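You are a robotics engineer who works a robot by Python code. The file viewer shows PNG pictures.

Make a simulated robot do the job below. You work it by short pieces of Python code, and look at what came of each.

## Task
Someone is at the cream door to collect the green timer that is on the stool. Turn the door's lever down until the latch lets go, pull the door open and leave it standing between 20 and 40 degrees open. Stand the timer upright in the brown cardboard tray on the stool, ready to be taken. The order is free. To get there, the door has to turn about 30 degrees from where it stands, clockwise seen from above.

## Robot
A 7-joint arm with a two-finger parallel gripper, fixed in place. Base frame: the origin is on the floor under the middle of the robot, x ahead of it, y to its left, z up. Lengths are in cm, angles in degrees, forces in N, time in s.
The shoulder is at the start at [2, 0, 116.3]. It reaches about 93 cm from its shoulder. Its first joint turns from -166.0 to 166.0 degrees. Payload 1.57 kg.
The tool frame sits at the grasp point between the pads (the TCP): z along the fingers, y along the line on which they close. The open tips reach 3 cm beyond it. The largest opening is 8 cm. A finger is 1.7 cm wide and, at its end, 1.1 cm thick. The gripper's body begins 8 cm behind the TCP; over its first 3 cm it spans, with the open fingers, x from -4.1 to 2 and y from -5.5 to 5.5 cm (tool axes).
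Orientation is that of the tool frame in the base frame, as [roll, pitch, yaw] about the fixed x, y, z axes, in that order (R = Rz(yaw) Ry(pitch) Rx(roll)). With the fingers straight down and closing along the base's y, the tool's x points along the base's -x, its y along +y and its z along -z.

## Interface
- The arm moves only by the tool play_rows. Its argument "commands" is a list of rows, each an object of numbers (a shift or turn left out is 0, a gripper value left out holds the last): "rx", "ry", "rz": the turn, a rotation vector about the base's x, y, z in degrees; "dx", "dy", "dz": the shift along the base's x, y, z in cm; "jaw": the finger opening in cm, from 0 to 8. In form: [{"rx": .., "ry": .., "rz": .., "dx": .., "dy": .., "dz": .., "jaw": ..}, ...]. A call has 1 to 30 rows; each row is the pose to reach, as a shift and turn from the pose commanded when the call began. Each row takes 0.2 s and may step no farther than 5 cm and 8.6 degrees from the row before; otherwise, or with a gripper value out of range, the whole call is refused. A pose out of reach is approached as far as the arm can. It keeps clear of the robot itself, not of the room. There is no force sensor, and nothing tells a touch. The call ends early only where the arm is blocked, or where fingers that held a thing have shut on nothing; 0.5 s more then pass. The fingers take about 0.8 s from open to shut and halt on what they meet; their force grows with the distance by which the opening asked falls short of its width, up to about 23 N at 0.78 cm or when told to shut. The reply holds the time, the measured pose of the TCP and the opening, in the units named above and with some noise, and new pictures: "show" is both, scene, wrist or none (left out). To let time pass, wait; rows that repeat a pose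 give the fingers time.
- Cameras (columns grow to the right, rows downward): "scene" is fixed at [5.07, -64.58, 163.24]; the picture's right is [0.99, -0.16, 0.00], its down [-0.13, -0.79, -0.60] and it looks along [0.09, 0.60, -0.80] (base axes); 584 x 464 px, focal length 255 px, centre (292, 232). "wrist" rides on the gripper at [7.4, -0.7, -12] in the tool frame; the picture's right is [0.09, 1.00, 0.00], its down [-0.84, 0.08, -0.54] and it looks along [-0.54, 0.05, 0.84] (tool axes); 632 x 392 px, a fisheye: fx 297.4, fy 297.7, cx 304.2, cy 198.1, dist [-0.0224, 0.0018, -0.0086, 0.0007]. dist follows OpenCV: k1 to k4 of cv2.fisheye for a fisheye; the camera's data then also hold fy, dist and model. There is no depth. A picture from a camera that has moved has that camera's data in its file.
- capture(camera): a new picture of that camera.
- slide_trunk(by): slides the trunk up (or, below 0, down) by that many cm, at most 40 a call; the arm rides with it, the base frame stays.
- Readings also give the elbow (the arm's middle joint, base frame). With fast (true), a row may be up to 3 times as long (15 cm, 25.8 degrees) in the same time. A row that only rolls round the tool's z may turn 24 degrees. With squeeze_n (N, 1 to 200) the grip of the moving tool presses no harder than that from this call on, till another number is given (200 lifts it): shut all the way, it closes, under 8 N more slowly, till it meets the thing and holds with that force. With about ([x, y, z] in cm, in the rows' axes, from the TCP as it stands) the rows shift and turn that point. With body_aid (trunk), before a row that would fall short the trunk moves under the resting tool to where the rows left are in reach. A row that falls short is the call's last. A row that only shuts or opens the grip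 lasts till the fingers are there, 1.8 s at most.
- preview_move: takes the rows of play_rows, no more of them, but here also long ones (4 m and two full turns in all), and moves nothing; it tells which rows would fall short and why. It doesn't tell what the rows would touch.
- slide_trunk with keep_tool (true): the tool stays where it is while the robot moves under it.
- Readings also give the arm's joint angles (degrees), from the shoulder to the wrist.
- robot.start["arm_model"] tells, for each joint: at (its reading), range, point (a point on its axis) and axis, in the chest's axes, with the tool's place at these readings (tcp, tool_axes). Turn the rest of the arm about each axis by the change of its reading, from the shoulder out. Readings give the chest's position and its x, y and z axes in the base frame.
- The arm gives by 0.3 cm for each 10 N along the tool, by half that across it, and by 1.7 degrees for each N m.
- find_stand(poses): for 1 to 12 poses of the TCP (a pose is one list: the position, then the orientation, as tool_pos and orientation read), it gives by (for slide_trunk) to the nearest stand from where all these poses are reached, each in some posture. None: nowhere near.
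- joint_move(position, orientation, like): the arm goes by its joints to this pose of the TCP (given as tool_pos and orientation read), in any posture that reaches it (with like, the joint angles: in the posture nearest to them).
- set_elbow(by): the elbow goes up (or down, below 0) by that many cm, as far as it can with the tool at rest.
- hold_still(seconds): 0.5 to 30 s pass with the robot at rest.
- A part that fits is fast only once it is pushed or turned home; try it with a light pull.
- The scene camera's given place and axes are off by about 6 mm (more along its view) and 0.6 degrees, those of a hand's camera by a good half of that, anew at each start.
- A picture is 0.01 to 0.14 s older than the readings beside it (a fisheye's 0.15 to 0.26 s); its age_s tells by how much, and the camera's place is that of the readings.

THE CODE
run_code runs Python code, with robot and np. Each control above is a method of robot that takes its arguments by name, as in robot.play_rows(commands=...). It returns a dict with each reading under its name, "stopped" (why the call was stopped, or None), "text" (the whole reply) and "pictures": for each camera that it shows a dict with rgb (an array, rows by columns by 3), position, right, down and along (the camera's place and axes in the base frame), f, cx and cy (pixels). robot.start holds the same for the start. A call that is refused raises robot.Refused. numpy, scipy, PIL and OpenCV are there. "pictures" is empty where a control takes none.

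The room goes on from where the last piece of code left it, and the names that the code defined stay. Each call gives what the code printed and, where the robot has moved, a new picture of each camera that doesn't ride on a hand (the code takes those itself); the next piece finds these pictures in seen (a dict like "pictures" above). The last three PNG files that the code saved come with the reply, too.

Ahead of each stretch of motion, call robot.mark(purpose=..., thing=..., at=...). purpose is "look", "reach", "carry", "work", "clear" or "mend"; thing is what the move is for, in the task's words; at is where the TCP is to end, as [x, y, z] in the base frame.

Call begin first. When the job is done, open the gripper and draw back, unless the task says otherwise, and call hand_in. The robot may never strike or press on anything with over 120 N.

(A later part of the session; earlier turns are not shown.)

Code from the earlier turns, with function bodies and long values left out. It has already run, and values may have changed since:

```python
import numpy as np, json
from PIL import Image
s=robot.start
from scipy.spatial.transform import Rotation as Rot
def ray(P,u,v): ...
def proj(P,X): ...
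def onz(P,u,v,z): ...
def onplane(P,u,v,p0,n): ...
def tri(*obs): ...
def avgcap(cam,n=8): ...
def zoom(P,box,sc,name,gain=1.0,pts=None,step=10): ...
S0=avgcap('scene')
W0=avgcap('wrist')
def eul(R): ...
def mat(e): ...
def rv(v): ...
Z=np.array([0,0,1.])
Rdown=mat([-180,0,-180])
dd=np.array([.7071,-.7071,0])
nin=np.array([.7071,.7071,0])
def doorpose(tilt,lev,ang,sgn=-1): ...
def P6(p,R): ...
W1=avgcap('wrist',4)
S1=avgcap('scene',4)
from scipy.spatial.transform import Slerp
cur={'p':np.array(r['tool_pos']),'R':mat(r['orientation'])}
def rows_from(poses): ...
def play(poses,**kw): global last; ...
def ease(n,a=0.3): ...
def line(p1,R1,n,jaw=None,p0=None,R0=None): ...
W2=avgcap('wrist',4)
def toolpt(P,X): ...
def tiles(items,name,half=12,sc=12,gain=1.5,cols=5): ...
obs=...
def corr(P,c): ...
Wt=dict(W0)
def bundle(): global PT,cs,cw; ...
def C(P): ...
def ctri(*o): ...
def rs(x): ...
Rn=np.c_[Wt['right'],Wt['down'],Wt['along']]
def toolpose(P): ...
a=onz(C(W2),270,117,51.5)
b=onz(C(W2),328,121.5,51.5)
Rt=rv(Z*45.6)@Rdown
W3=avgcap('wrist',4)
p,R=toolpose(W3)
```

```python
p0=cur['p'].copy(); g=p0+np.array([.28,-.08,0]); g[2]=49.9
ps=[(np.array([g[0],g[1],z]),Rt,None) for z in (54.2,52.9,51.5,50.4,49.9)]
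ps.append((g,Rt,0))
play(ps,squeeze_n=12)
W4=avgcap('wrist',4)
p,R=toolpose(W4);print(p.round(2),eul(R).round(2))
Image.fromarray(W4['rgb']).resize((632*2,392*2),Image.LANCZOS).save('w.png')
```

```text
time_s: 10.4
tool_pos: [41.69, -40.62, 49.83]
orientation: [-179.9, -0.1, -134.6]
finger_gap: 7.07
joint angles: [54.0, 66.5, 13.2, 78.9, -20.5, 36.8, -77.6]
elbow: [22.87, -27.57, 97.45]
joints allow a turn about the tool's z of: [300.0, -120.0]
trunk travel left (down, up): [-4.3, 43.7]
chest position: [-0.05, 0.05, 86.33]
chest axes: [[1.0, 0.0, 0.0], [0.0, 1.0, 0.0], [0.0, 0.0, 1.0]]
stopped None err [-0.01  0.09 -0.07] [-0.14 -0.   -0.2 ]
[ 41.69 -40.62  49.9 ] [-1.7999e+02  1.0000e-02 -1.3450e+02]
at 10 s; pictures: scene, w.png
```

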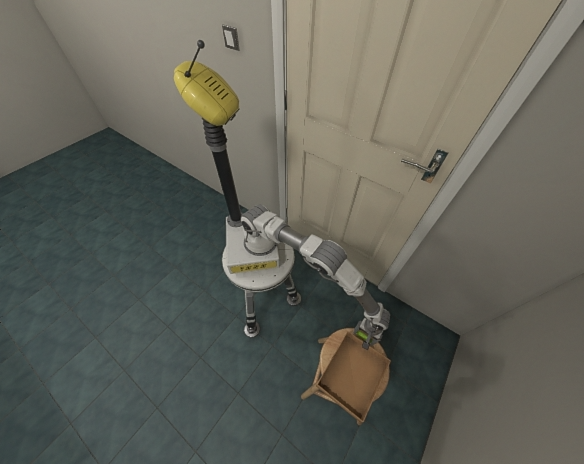

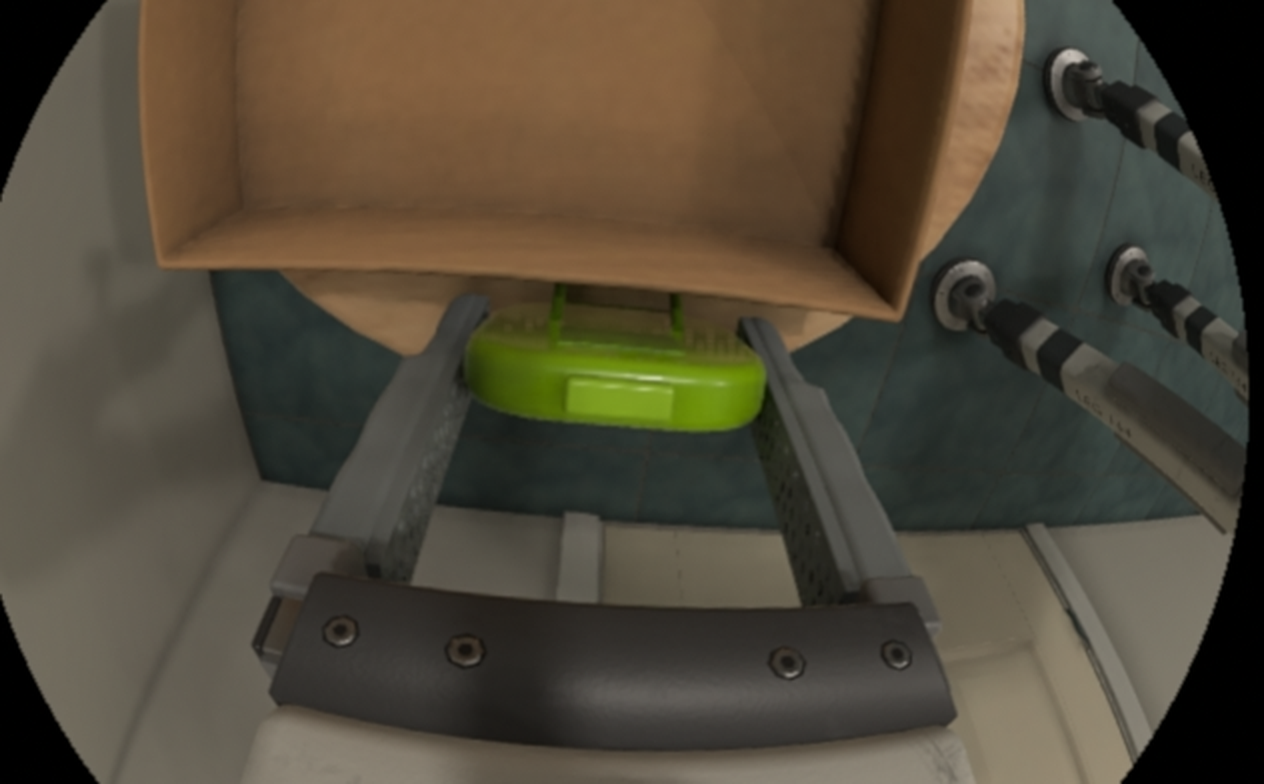

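```python
from scipy.interpolate import PchipInterpolator, make_interp_spline
def bez(ctrl,n,a=0.3):
    ctrl=np.array(ctrl,float);from math import comb
    k=len(ctrl)-1;t=np.linspace(0,1,400)
    B=sum(comb(k,i)*(t**i*(1-t)**(k-i))[:,None]*ctrl[i] for i in range(k+1))
    L=np.r_[0,np.cumsum(np.linalg.norm(np.diff(B,axis=0),axis=1))]
    e=ease(n,a)*L[-1]
    return np.array([np.interp(e,L,B[:,j]) for j in range(3)]).T
gz=49.9;g=cur['p'].copy();T=np.array([34,-52.3,gz])
robot.mark(purpose='carry',thing='green timer',at=[34,-52.3,50.2])
u=(T-g)
way=[g+nin*.1+Z*.7,g+nin*.3+Z*2.5,g+nin*.4+Z*5,g+nin*.3+Z*7.3,g+u*.1+Z*8.7,g+u*.3+Z*9.1,g+u*.53+Z*9,g+u*.75+Z*8.3,g+u*.92+Z*6.8,g+u*.99+Z*5,T+Z*4]
play([(p,Rt,None) for p in way])
W5=avgcap('wrist',4)
p,R=toolpose(W5);print(p.round(2),eul(R).round(2))
Image.fromarray(W5['rgb']).resize((632*2,392*2),Image.LANCZOS).save('w.png')
its=[]
for X in ([48.6,-51.3,45],[34.9,-37.9,45],PT['B'],PT['C']):
    for P in (W1,W2,W3,W4,W5): its.append((P,*np.clip(proj(C(P),X),0,[631,391])))
tiles(its,'a.png',gain=1.7)
```

```text
time_s: 13.1
tool_pos: [34.0, -52.12, 53.83]
orientation: [-179.9, -0.1, -134.5]
finger_gap: 7.07
joint angles: [66.8, 67.3, 15.3, 68.1, -19.5, 46.9, -92.8]
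elbow: [16.22, -31.31, 96.78]
joints allow a turn about the tool's z of: [310.0, -90.0]
trunk travel left (down, up): [-4.3, 43.7]
chest position: [-0.05, 0.05, 86.33]
chest axes: [[1.0, 0.0, 0.0], [0.0, 1.0, 0.0], [0.0, 0.0, 1.0]]
stopped None err [ 0.    0.18 -0.07] [-0.14 -0.   -0.1 ]
[ 33.92 -52.    53.8 ] [-1.7988e+02 -3.0000e-02 -1.3441e+02]
at 13 s; pictures: scene, w.png, a.png
```

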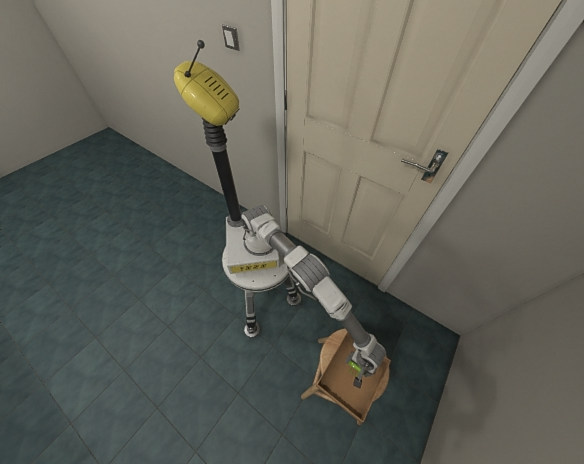

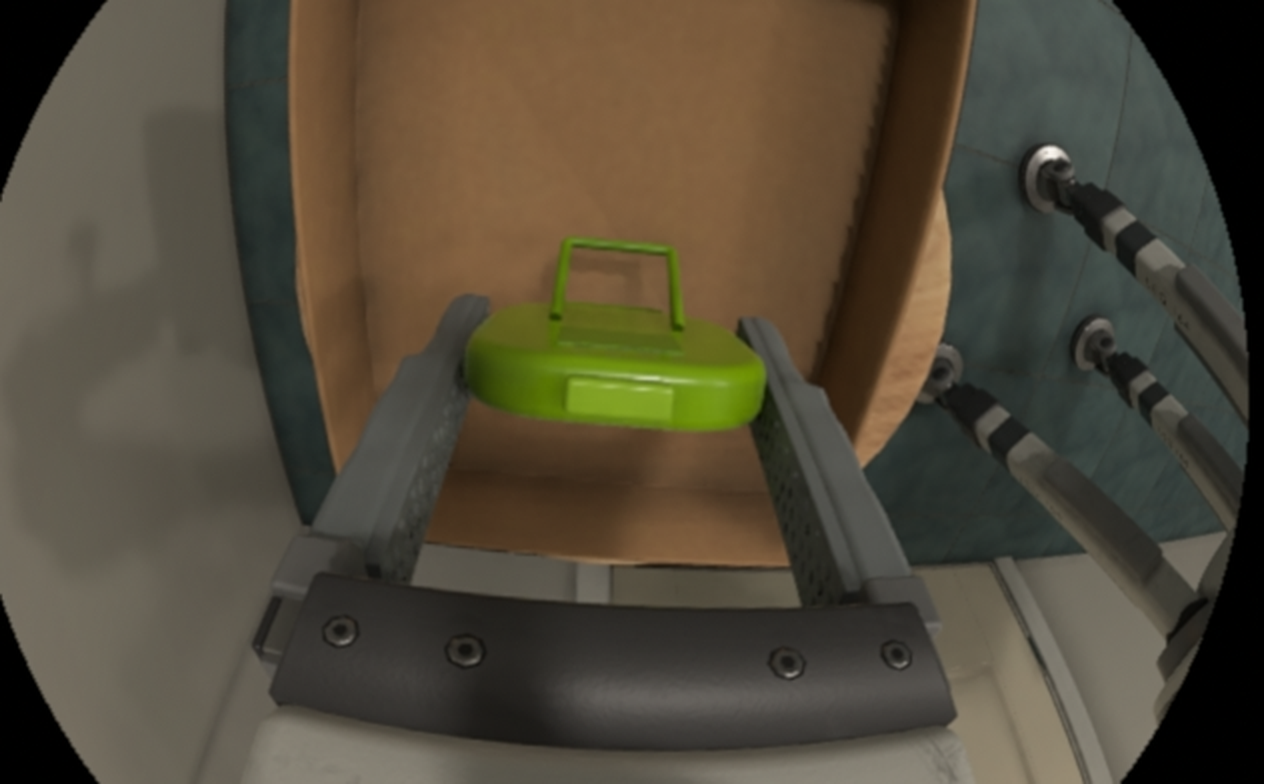

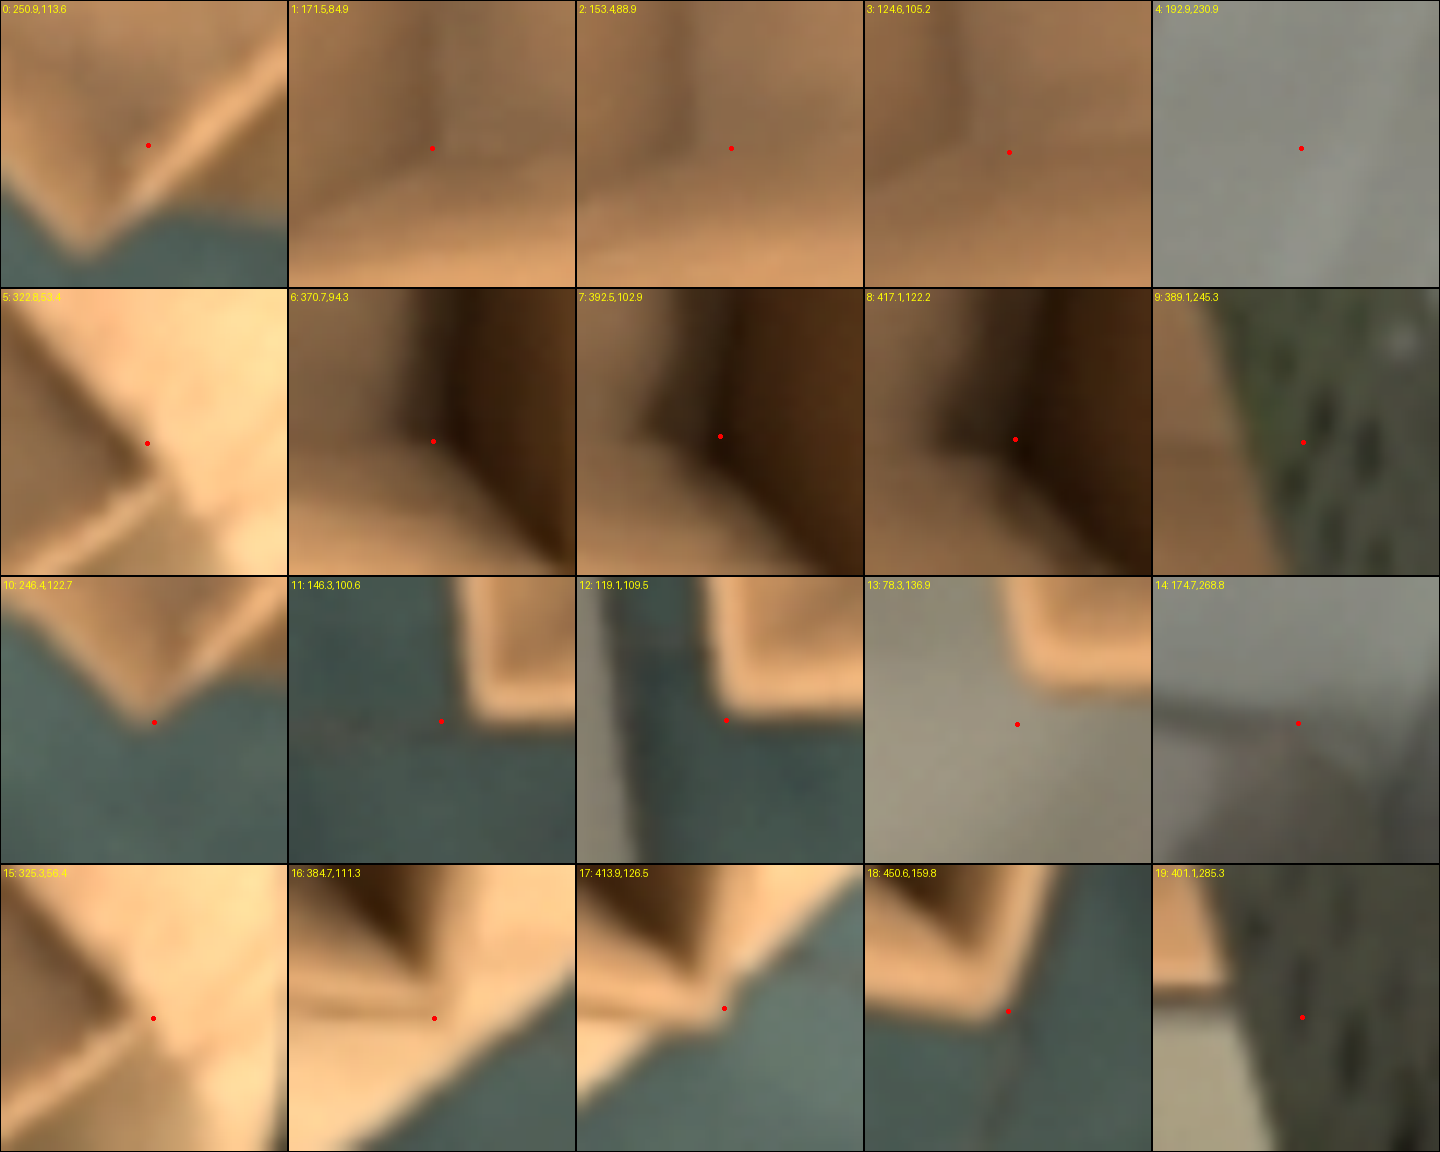

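```python
play([(np.array([34,-52.3,z]),Rt,None) for z in (53.2,52,51,50.45,50.2)])
W6=avgcap('wrist',4)
p,R=toolpose(W6);print(p.round(2),eul(R).round(2))
zoom(W5,(215,105,395,225),6,'a.png',1.3)
zoom(W6,(215,105,395,225),6,'b.png',1.3)
```

```text
time_s: 14.4
tool_pos: [33.91, -52.34, 50.18]
orientation: [-179.9, -0.1, -134.5]
finger_gap: 7.07
joint angles: [66.3, 72.0, 14.7, 64.9, -19.8, 45.3, -93.0]
elbow: [16.99, -31.86, 94.5]
joints allow a turn about the tool's z of: [300.0, -90.0]
trunk travel left (down, up): [-4.3, 43.7]
chest position: [-0.05, 0.05, 86.34]
chest axes: [[1.0, 0.0, 0.0], [0.0, 1.0, 0.0], [0.0, 0.0, 1.0]]
stopped None err [-0.09 -0.04 -0.02] [-0.14 -0.   -0.1 ]
[ 33.91 -52.15  50.18] [-1.7993e+02 -1.0000e-01 -1.3445e+02]
at 14 s; pictures: scene, a.png, b.png
```

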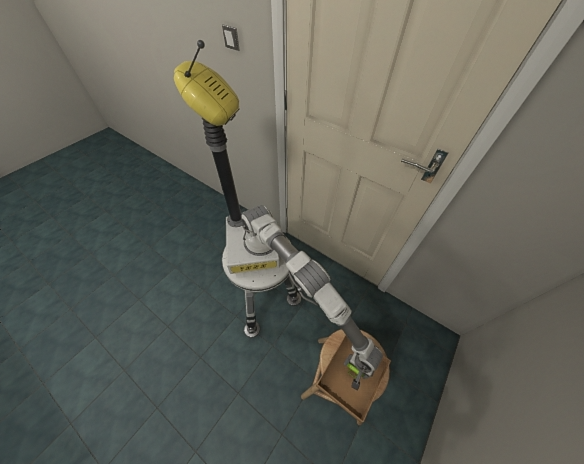

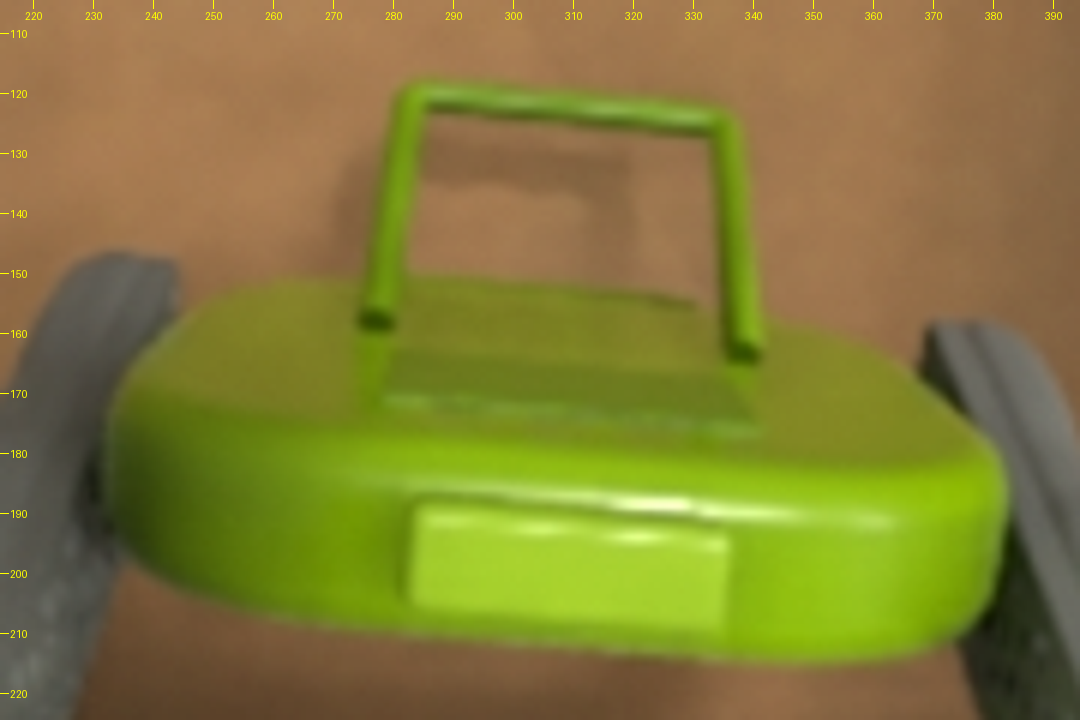

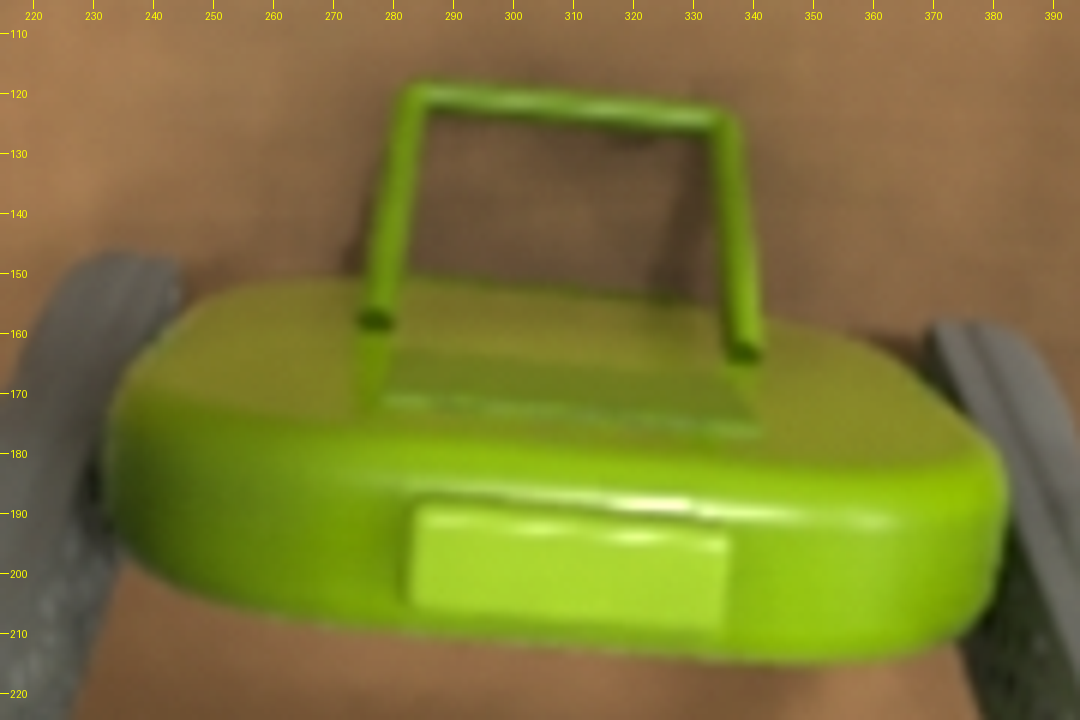

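```python
robot.mark(purpose='clear',thing='green timer',at=[34,-52.3,61])
ps=[(np.array([34,-52.3,50.2]),Rt,8)]+[(np.array([34,-52.3,z]),Rt,8) for z in (50.9,52.7,55.3,58,60,61)]
play(ps)
W7=avgcap('wrist',4)
Image.fromarray(W7['rgb']).resize((632*2,392*2),Image.LANCZOS).save('w.png')
S2=avgcap('scene',8)
zoom(S2,(385,135,475,195),14,'a.png',1.3)
zoom(S2,(260,0,584,300),4,'b.png',1.3)
print(proj(C(W7),np.array([40.62,-41.45,52.51])+toolpose(W6)[0]-toolpose(W4)[0]))
```

```text
time_s: 16.4
tool_pos: [33.93, -52.35, 60.93]
orientation: [-179.9, -0.1, -134.5]
finger_gap: 8.01
joint angles: [68.6, 60.1, 18.2, 69.9, -20.0, 52.8, -92.5]
elbow: [15.38, -30.49, 101.32]
joints allow a turn about the tool's z of: [310.0, -90.0]
trunk travel left (down, up): [-4.3, 43.7]
chest position: [-0.05, 0.05, 86.32]
chest axes: [[1.0, 0.0, 0.0], [0.0, 1.0, 0.0], [0.0, 0.0, 1.0]]
stopped None err [-0.07 -0.05 -0.07] [-0.14 -0.   -0.1 ]
[311.68826022 115.68699048]
at 16 s; pictures: scene, w.png, a.png, b.png
```

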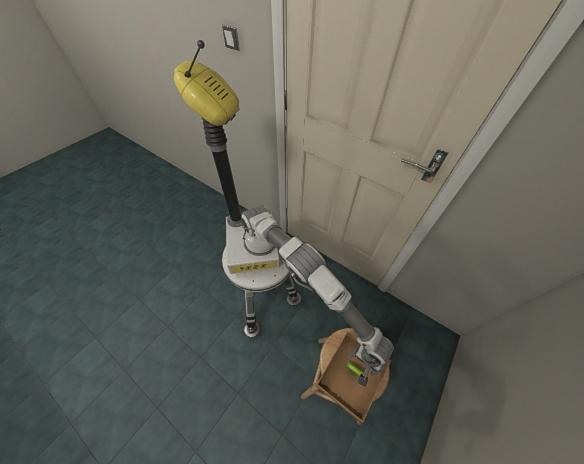

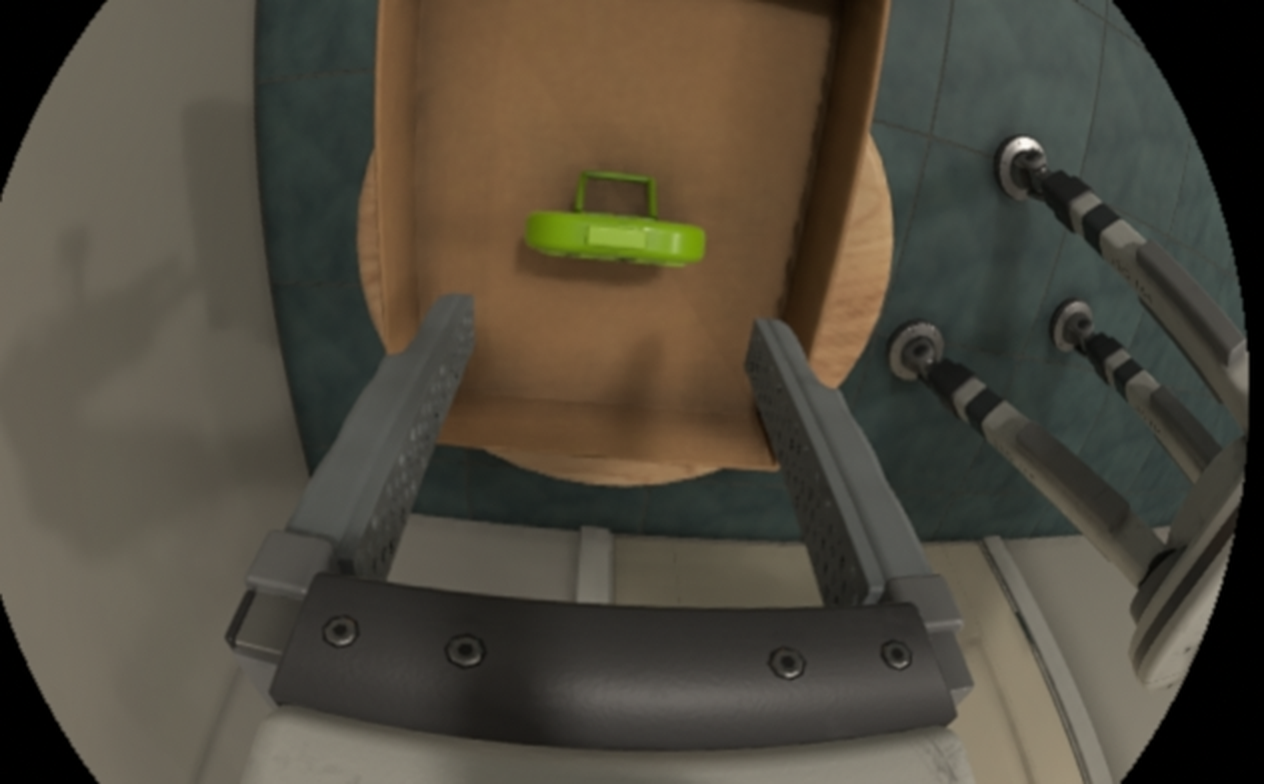

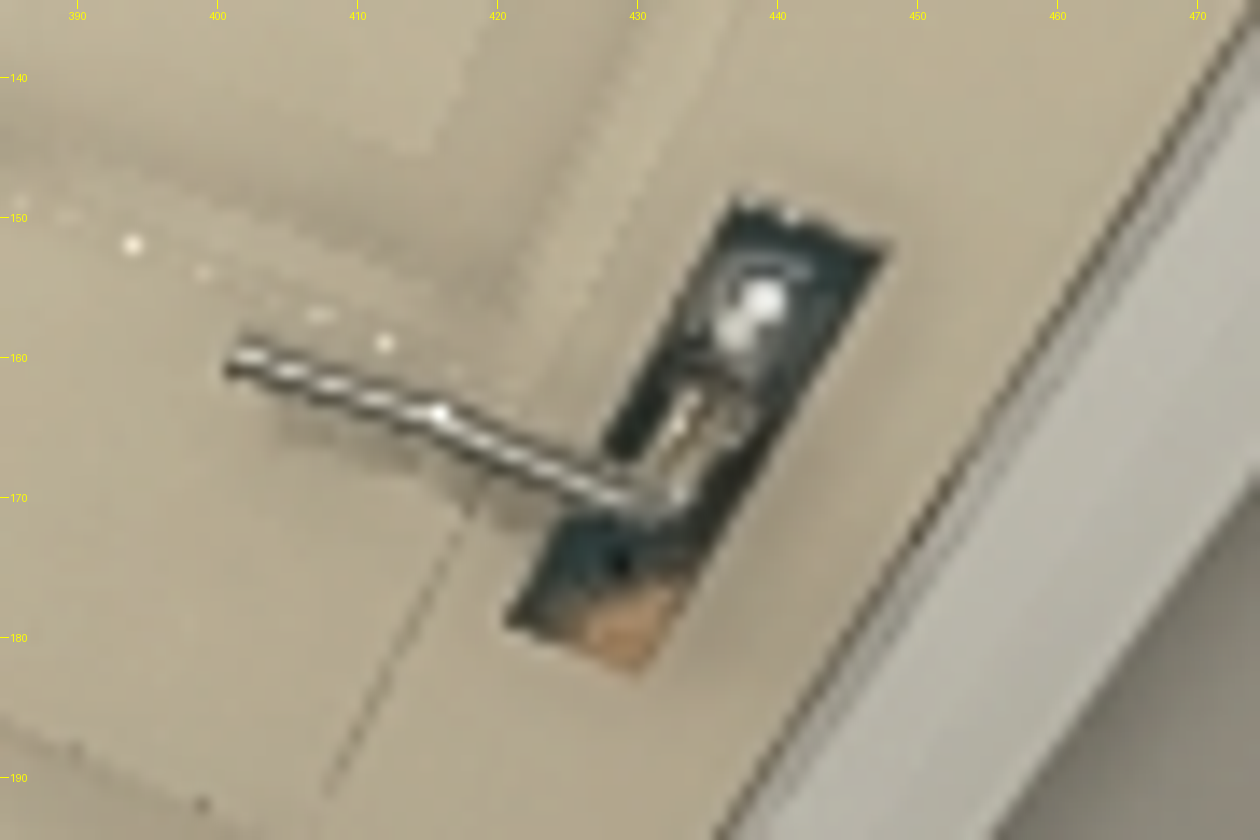

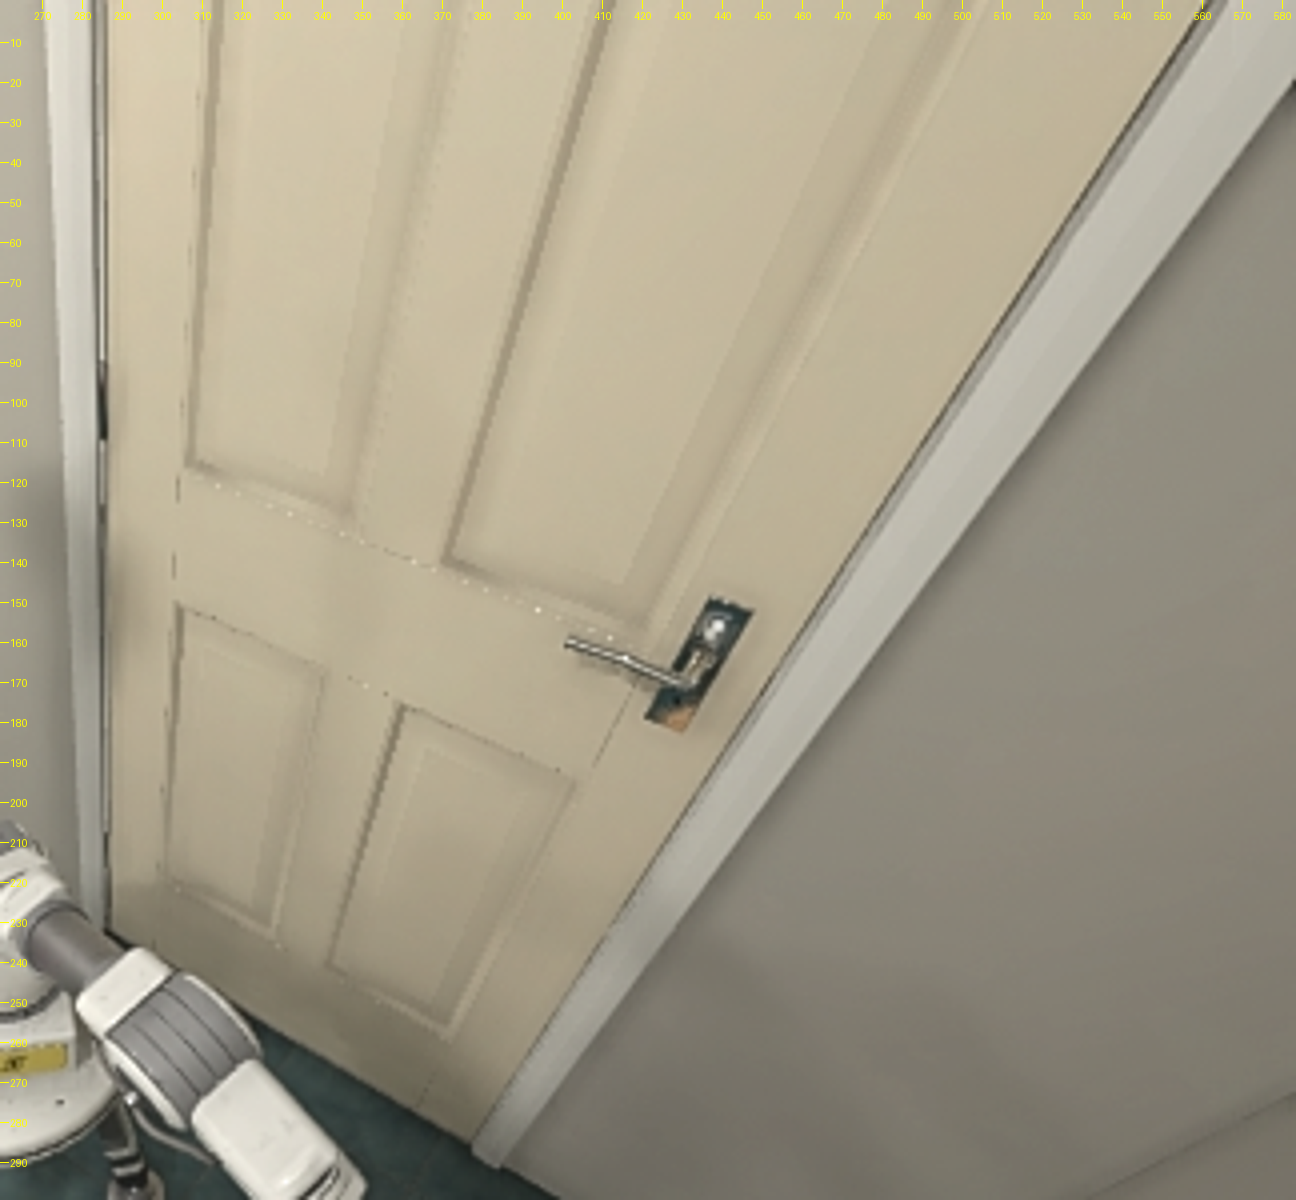

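```python
print('tip',ctri((S0,401,159.7),(W0,538,255.5)))
print('mid',ctri((S0,416,164),(W0,518,273)))
print('bend',ctri((S0,431,170),(W0,496.5,286)))
print('root',ctri((S0,435.5,163.7),(W0,499,296.5)))
print('plate TL',ctri((S0,437,148.5),(W0,517,312.5)))
print('plate TR',ctri((S0,448.3,151.8),(W0,501,322)))
for P,l in [(S2,[(286.5,232),(291,234.7),(377,285.5)]),(W0,[(498.7,55),(440,95.5),(382.5,136)])]:
    print([onz(C(P),u,v,.8).round(1) for u,v in l])
print('wall',onz(C(S0),108.5,126.7,0),onz(C(W0),542,24,0),PT['corner'])
for off in (0,-.7):
    print('hinge',[onplane(C(S2),u,v,np.array([76.6,1,0])+off*nin,nin).round(1) for u,v in[(285.3,100),(285.7,212)]],onplane(C(W0),527,63,np.array([76.6,1,0])+off*nin,nin).round(1))
print('edge',[onplane(C(S2),u,v,np.array([76.6,1,0]),nin).round(1) for u,v in[(450,172.8),(560,3)]])
piv=np.array([68,1.2,102]);G=piv-dd*7.5;H=np.array([20.8,55.8,0])
for tilt in (20,30,40,50,60):
  for sgn in (-1,1):
    p,R=doorpose(tilt,0,0,sgn)
    ps=[(np.array([40,-42,85]),Slerp([0,1],Rot.from_matrix([Rt,R]))(.4).as_matrix()),(p-R[:,2]*12,R)]+[doorpose(tilt,l,a,sgn) for l,a in [(0,0),(20,0),(45,0),(45,5),(20,10),(0,15),(0,20),(0,25),(0,30)]]
    p,R=ps[-1];ps.append((p-R[:,2]*6,R))
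    print(tilt,sgn,robot.preview_move(commands=rows_from(ps))['text'])
```

```text
tip (array([ 60.27,   9.14, 101.78]), [0.04, 0.04])
mid (array([ 64.49,   5.25, 102.28]), [0.07, 0.07])
bend (array([ 68.77,   1.67, 101.83]), [0.11, 0.11])
root (array([ 71.75,   4.25, 102.38]), [0.02, 0.02])
plate TL (array([ 69.98,   5.33, 108.5 ]), [0.06, 0.06])
plate TR (array([ 74.24,   4.07, 107.54]), [0.08, 0.08])
[array([21. , 55.8,  0.8]), array([24.1, 52.6,  0.8]), array([76.5,  0.8,  0.8])]
[array([22. , 55.4,  0.8]), array([51.4, 25.8,  0.8]), array([76.8,  0.5,  0.8])]
wall [-159.98205969  235.81784371    0.        ] [-7.24339525 84.3524635   0.        ] [ 1.16187038e+02 -3.81571582e+01 -2.51443889e-03]
hinge [array([ 21.4,  56.2, 104.6]), array([20.7, 56.9, 23.8])] [21.5 56.1 23.8]
hinge [array([ 21.3,  55.4, 105. ]), array([20.6, 56. , 24.8])] [21.6 55.  25. ]
edge [array([ 76.9,   0.7, 100.3]), array([ 77. ,   0.6, 149.4])]
20 -1 every row is in reach
20 1 every row is in reach
30 -1 every row is in reach
30 1 would fall short: row 12 (row 12: joint 3 at its end (1 is at the shoulder); short by 2.4 cm and 0.0 degrees; another posture of the arm reaches the last pose; with body_aid the robot looks for a place from which the rows are in reach)
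40 -1 every row is in reach
40 1 would fall short: row 12 (row 12: joint 3 at its end (1 is at the shoulder); short by 3.0 cm and 0.0 degrees; another posture of the arm reaches the last pose; with body_aid the robot looks for a place from which the rows are in reach)
50 -1 every row is in reach
50 1 every row is in reach
60 -1 every row is in reach
60 1 every row is in reach
at 16 s; pictures: scene
```

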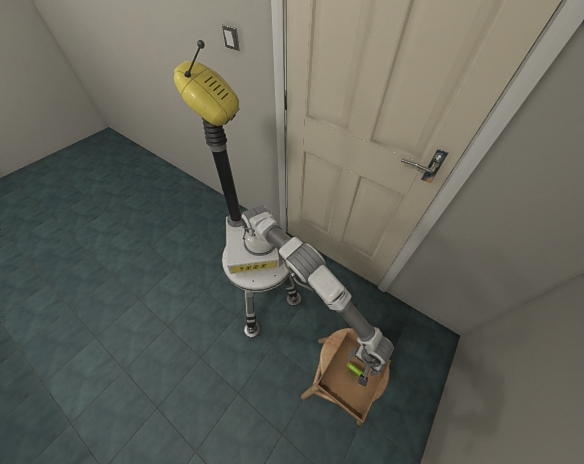

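```python
AM=s['arm_model'];chest=np.array([-.05,.05,86.32])
def fk(q):
    R=np.eye(3);t=np.zeros(3);pts=[];axs=[]
    for i in range(7):
        p=R@np.array(AM['point'][i])+t;a=R@np.array(AM['axis'][i]);a/=np.linalg.norm(a)
        Ri=rv(a*(q[i]-AM['at'][i]));R=Ri@R;t=Ri@(t-p)+p;pts.append(p+chest);axs.append(a)
    return R@np.array(AM['tcp'])+t+chest,R@np.array(AM['tool_axes']).T,np.array(pts),np.array(axs)
def ik(q,p,R):
    q=np.array(q,float)
    for _ in range(30):
        tp_,tR,pts,axs=fk(q)
        e=np.r_[(p-tp_)/30,Rot.from_matrix(R@tR.T).as_rotvec()]
        if np.linalg.norm(e)<1e-4:break
        J=np.r_[np.cross(axs,tp_-pts).T/30,axs.T]
        q+=np.degrees(J.T@np.linalg.solve(J@J.T+1e-4*np.eye(6),e))
    return q
q0=last['joint angles'];print(fk(q0)[0],fk(q0)[2][3])
print('mast',ctri((S0,221,171),(S1,235,221)),ctri((S0,191,44),(S1,218,150)))
def doorpose(tilt,lev,ang,skew=0):
    a=np.cos(np.radians(tilt))*nin-np.sin(np.radians(tilt))*Z
    x=-dd; y=np.cross(a,x); R=rv(y*skew)@np.c_[x,y,a]
    Rl=rv(-nin*lev)
    p=piv+Rl@(G-piv); R=Rl@R
    Rd=rv(-Z*ang)
    return H+Rd@(p-H),Rd@R
for tilt,skew in [(45,0),(45,20),(55,20),(30,20)]:
    p,R=doorpose(tilt,0,0,skew);q=q0
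    print(tilt,skew,R[:,2].round(2))
    for pp,RR,_ in line(p-R[:,2]*10,R,20):q=ik(q,pp,RR)
    for l,a in [(0,0),(20,0),(45,0),(45,5),(20,10),(0,15),(0,20),(0,25),(0,30)]:
        q=ik(q,*doorpose(tilt,l,a,skew));pts=fk(q)[2];n=rv(-Z*a)@nin
        print('  ',l,a,q.round(0),pts[3].round(0),'elbow-door',((H-pts[3])@n).round(0),'wrist-door',((H-pts[5])@n).round(0))
```

```text
[ 33.90935035 -52.29129598  61.05132438] [ 14.92496827 -30.12710826 101.45137996]
mast (array([  5.29, -65.32, 164.05]), [0.0, 0.0]) (array([  5.29, -65.32, 164.05]), [0.0, 0.0])
45 0 [ 0.5   0.5  -0.71]
   0 0 [27. 22. 31. 77. 25. 53. 34.] [ 17.  -6. 119.] elbow-door 46.0 wrist-door 21.0
   20 0 [27. 16. 31. 91. 21. 32. 23.] [ 14.  -4. 120.] elbow-door 47.0 wrist-door 21.0
   45 0 [ 20.  14.  27. 105.  13.   3.  15.] [ 14.  -3. 120.] elbow-door 46.0 wrist-door 21.0
   45 5 [ 35.   7.  38. 114.  15.   1.  15.] [  9.  -2. 122.] elbow-door 46.0 wrist-door 21.0
   20 10 [ 98.  12.  99. 110.   7.  26.  38.] [  4.  -7. 122.] elbow-door 50.0 wrist-door 21.0
   0 15 [116.  17. 112. 108.  16.  43.  44.] [  1. -10. 121.] elbow-door 50.0 wrist-door 21.0
   0 20 [136.  24. 130. 116.   9.  42.  51.] [ -5. -10. 120.] elbow-door 52.0 wrist-door 21.0
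   0 25 [149.  32. 141. 122.   2.  43.  59.] [-11. -10. 118.] elbow-door 53.0 wrist-door 21.0
   0 30 [159.  40. 149. 128.  -2.  46.  65.] [-17.  -9. 116.] elbow-door 53.0 wrist-door 21.0
45 20 [ 0.23  0.71 -0.66]
   0 0 [24. 34. 26. 59. 33. 77. 29.] [ 24.  -8. 114.] elbow-door 43.0 wrist-door 20.0
   20 0 [23. 26. 24. 73. 27. 60. 17.] [ 20.  -6. 117.] elbow-door 44.0 wrist-door 20.0
   45 0 [20. 20. 23. 89. 20. 34.  6.] [ 17.  -4. 119.] elbow-door 45.0 wrist-door 20.0
   45 5 [26. 12. 24. 99. 26. 32.  2.] [ 12.  -3. 121.] elbow-door 45.0 wrist-door 20.0
   20 10 [35.  9. 23. 97. 38. 56.  9.] [ 10.  -4. 121.] elbow-door 43.0 wrist-door 20.0
   0 15 [43.  6. 20. 98. 48. 73. 15.] [  8.  -4. 122.] elbow-door 41.0 wrist-door 20.0
   0 20 [ 48.  -2.  17. 107.  51.  75.  12.] [  4.  -1. 122.] elbow-door 39.0 wrist-door 20.0
   0 25 [ 52. -10.  12. 115.  52.  78.   9.] [  1.   3. 122.] elbow-door 37.0 wrist-door 20.0
   0 30 [ 56. -18.   7. 121.  51.  82.   7.] [ -2.   7. 122.] elbow-door 35.0 wrist-door 20.0
55 20 [ 0.14  0.62 -0.77]
   0 0 [19. 39. 27. 48. 22. 87. 40.] [ 26.  -7. 112.] elbow-door 40.0 wrist-door 17.0
   20 0 [18. 28. 24. 66. 15. 66. 30.] [ 21.  -5. 116.] elbow-door 43.0 wrist-door 17.0
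   45 0 [13. 20. 20. 85.  2. 39. 27.] [ 17.  -2. 119.] elbow-door 44.0 wrist-door 17.0
   45 5 [18. 12. 19. 95.  5. 36. 27.] [ 12.  -2. 121.] elbow-door 44.0 wrist-door 17.0
   20 10 [30. 10. 22. 91. 24. 60. 25.] [ 11.  -4. 121.] elbow-door 42.0 wrist-door 17.0
   0 15 [38.  9. 19. 91. 37. 77. 27.] [ 10.  -4. 121.] elbow-door 40.0 wrist-door 17.0
   0 20 [ 43.   0.  16. 100.  40.  78.  24.] [  5.  -2. 122.] elbow-door 38.0 wrist-door 17.0
   0 25 [ 47.  -8.  12. 109.  42.  80.  21.] [  1.   2. 122.] elbow-door 37.0 wrist-door 17.0
   0 30 [ 51. -16.   7. 116.  42.  83.  18.] [ -2.   5. 122.] elbow-door 35.0 wrist-door 17.0
30 20 [ 0.33  0.82 -0.47]
   0 0 [33. 32. 33. 72. 46. 67. 12.] [ 21. -10. 115.] elbow-door 46.0 wrist-door 24.0
   20 0 [33. 27. 33. 81. 43. 54. -4.] [ 19.  -9. 117.] elbow-door 47.0 wrist-door 24.0
   45 0 [ 35.  23.  36.  92.  43.  34. -25.] [ 17.  -8. 118.] elbow-door 48.0 wrist-door 24.0
   45 5 [ 45.  15.  40. 103.  52.  33. -32.] [ 12.  -7. 120.] elbow-door 47.0 wrist-door 24.0
   20 10 [ 52.  10.  36. 104.  57.  54. -14.] [  9.  -6. 121.] elbow-door 45.0 wrist-door 24.0
   0 15 [ 59.   6.  33. 107.  64.  70.  -3.] [  7.  -4. 122.] elbow-door 42.0 wrist-door 24.0
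   0 20 [ 65.  -4.  29. 116.  67.  75.  -7.] [  4.   0. 122.] elbow-door 39.0 wrist-door 24.0
   0 25 [ 70. -12.  23. 123.  68.  82.  -9.] [  2.   5. 122.] elbow-door 35.0 wrist-door 24.0
   0 30 [ 74. -19.  16. 129.  66.  88. -11.] [  1.   9. 121.] elbow-door 32.0 wrist-door 24.0
at 16 s; pictures: none, as the robot has not moved
```

```python
piv=np.array([68.6,1.4,102]);G=piv-dd*8.2;H=np.array([21.1,55.6,0])
TILT,SKEW=45,20
pg,Rg=doorpose(TILT,0,0,SKEW);a=Rg[:,2];pre=pg-a*9
n=24
B=bez([cur['p'],cur['p']+np.array([2,4,22]),pre-a*18,pre],n,.2)
sl=Slerp([0,1],Rot.from_matrix([Rt,Rg]))
ps=[(B[i],sl(min(e,1)).as_matrix(),8 if i<4 else 4.6) for i,e in enumerate(ease(n,.25))]
print(np.linalg.norm(np.diff(B,axis=0),axis=1).max(),((H-B)@nin).round(0))
more=[doorpose(TILT,l,a_,SKEW) for l,a_ in [(0,0),(20,0),(45,0),(45,5),(20,10),(0,15),(0,20),(0,25),(0,30)]]
more.append((more[-1][0]-more[-1][1][:,2]*10,more[-1][1]))
pv=robot.preview_move(commands=rows_from(ps[1::2]+more))['text'];print(pv)
if pv.startswith('every'):
    robot.mark(purpose='reach',thing="door's lever",at=[float(v) for v in pg])
    play(ps)
    W8=avgcap('wrist',4)
    p,R=toolpose(W8);print(p.round(2),eul(R).round(2))
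    Image.fromarray(W8['rgb']).resize((632*2,392*2),Image.LANCZOS).save('w.png')
    zoom(W8,(180,40,480,290),4,'a.png',1.2,pts=[piv,G,PT['key'],PT['plBL'],PT['plBR'],[60.27,9.14,101.78],[71.75,4.25,102.38]],step=20)
```

```text
4.308019430867153 [67. 67. 66. 65. 63. 61. 59. 56. 54. 51. 48. 45. 42. 39. 35. 32. 28. 24.
 21. 17. 14. 12. 11. 11.]
every row is in reach
time_s: 21.7
tool_pos: [60.66, 0.76, 107.94]
orientation: [133.0, -13.7, 149.3]
finger_gap: 4.59
joint angles: [30.2, 35.1, 30.9, 49.1, 29.9, 88.1, 33.0]
elbow: [23.01, -10.13, 113.85]
joints allow a turn about the tool's z of: [140.0, -220.0]
trunk travel left (down, up): [-4.3, 43.7]
chest position: [-0.05, 0.05, 86.31]
chest axes: [[1.0, 0.0, 0.0], [0.0, 1.0, 0.0], [0.0, 0.0, 1.0]]
stopped None err [-0.09 -0.03 -0.04] [ 0.03 -0.36 -0.19]
[ 60.73   0.85 107.86] [133.03 -13.8  149.34]
at 22 s; pictures: scene, w.png, a.png
```

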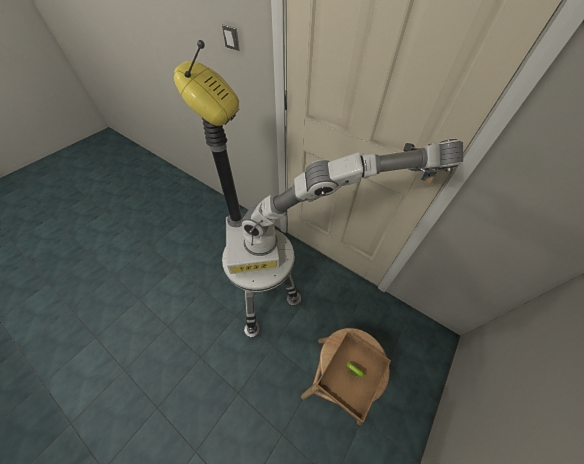

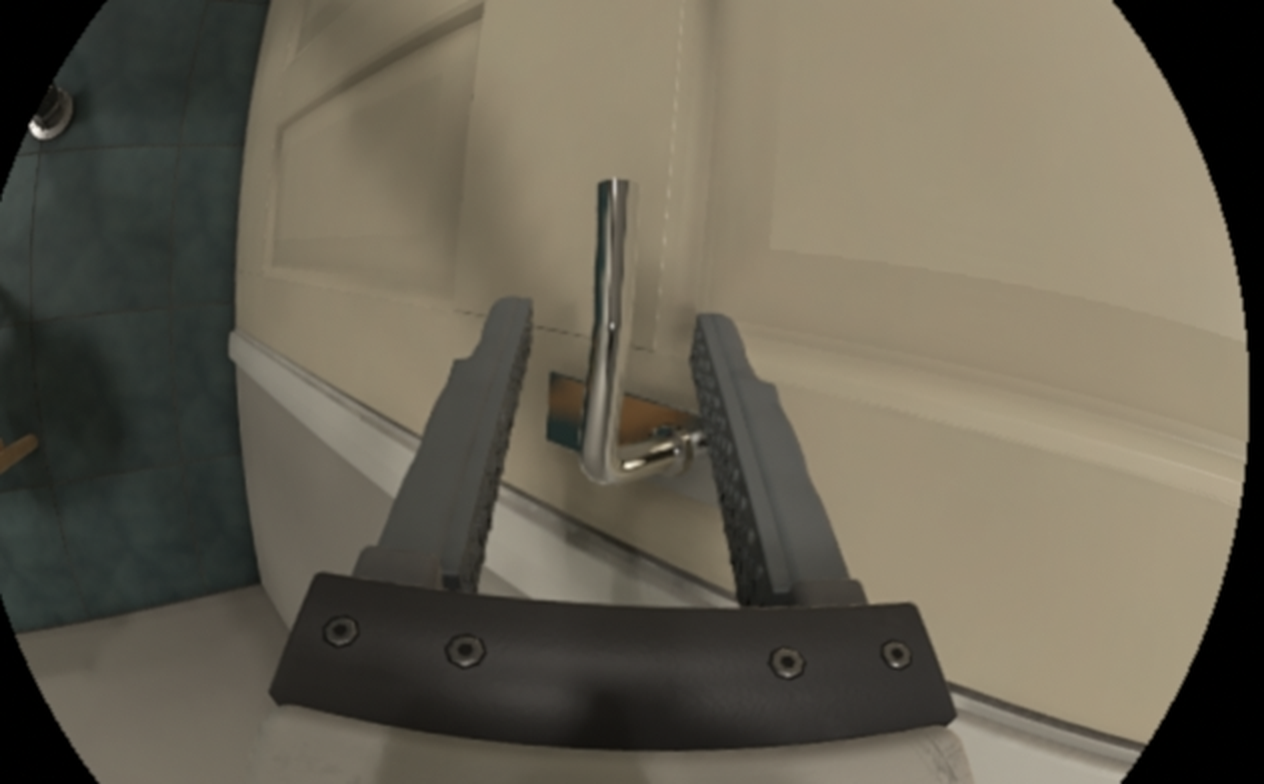

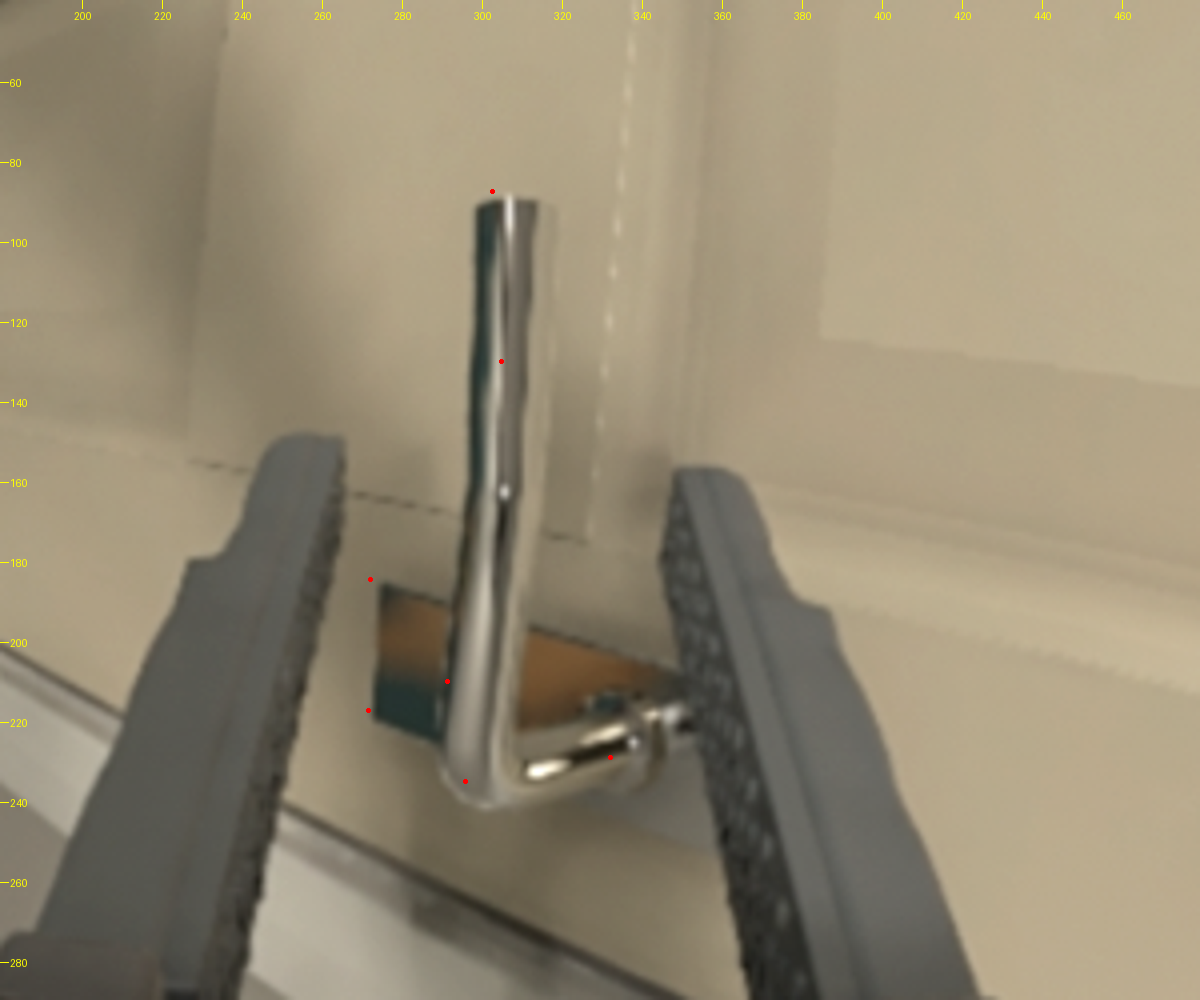

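```python
obs['tip']=[(S0,401,159.7),(W0,538.3,255.5),(W8,308.7,91)]
obs['plBL']=obs['plBL'][:3]+[(W8,274.3,184.7)]
obs['plBR']=obs['plBR'][:3]+[(W8,272.5,218.7)]
obs['bend']=[(S0,431,170),(W0,496.5,286),(W8,299.5,232.5)]
obs['root']=[(S0,435.5,163.7),(W0,499,296.5),(W8,337,227)]
obs['corner']=obs['corner'][:4]+[(W8,130,291)]
obs['B']=obs['B'][:4]+[(W3,118.7,109.5),(W4,79.5,134.8)]
obs['C']=obs['C'][:4]+[(W3,413.5,128.5),(W4,450,161)]
bundle()
print('mid',ctri((S0,416,164),(W0,518,273),(W8,306,162)))
for v,ul,ur in [(100,298.3,319),(130,297.5,318),(160,296,316),(200,292,311)]:
    # axis point: closest to W0's plane of the lever
    o,d1=ray(C(W0),538.3,255.5) if v<162 else ray(C(W0),496.5,286);_,d2=ray(C(W0),518,273)
    X=onplane(C(W8),(ul+ur)/2,v,o,np.cross(d1,d2))
    print(v,X.round(2),'s',((PT['bend']-X)@dd).round(2),'n',((X-np.array([76.6,.8,0]))@nin).round(2),'dia',(np.linalg.norm(X-C(W8)['position'])*np.arccos(ray(W8,ul,v)[1]@ray(W8,ur,v)[1])).round(2))
for k in ('tip','bend','root','key','plBL','plBR'):print(k,((PT[k]-H)@dd).round(2),((PT[k]-np.array([76.6,.8,0]))@nin).round(2))
zoom(C(W8),(260,80,380,260),6,'a.png',1.2,pts=[PT[k] for k in ('tip','bend','root','key','plBL','plBR')])
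tiles([(W8,130,291)],'b.png',cols=1)
```

```text
[-0.04 -0.07 -0.23 -0.35 -0.25  0.24] [ 0.16 -0.02 -1.12 -0.29  0.38 -0.41] 0.7907423766114108 7.464795939221905
corner [116.38 -38.5    0.  ]
frameR [80.28 -4.36 -0.  ]
frameL [76.79 -0.65 -0.  ]
frameHR [ 1.671e+01  5.911e+01 -1.000e-02]
frameHL [20.3  55.96 -0.  ]
A [ 31.5  -69.19  49.54]
B [ 49.12 -51.47  49.59]
C [ 35.06 -37.74  50.2 ]
key [72.39  4.82 96.45]
plBL [71.19  6.48 92.8 ]
plBR [74.02  3.71 92.78]
tip [ 61.09   9.88 101.25]
bend [ 68.87   1.63 101.83]
root [ 72.44   4.71 102.13]
[ 0.2 -0.1 -0.1  0.9  0.3 -0.4 -0.6  0.1]
mid (array([ 65.06,   5.75, 101.85]), [0.01, 0.15, 0.15])
100 [ 61.52   9.2  101.49] s 10.55 n -4.72 dia 1.59
130 [ 63.06   7.42 101.82] s 8.2 n -4.9 dia 1.56
160 [ 64.37   5.55 102.26] s 5.95 n -5.29 dia 1.5
200 [ 66.44   3.27 102.27] s 2.88 n -5.44 dia 1.45
tip 60.61 -4.55
bend 71.94 -4.88
root 72.29 -0.17
key 72.17 -0.13
plBL 70.15 0.19
plBR 74.11 0.23
at 22 s; pictures: a.png, b.png
```

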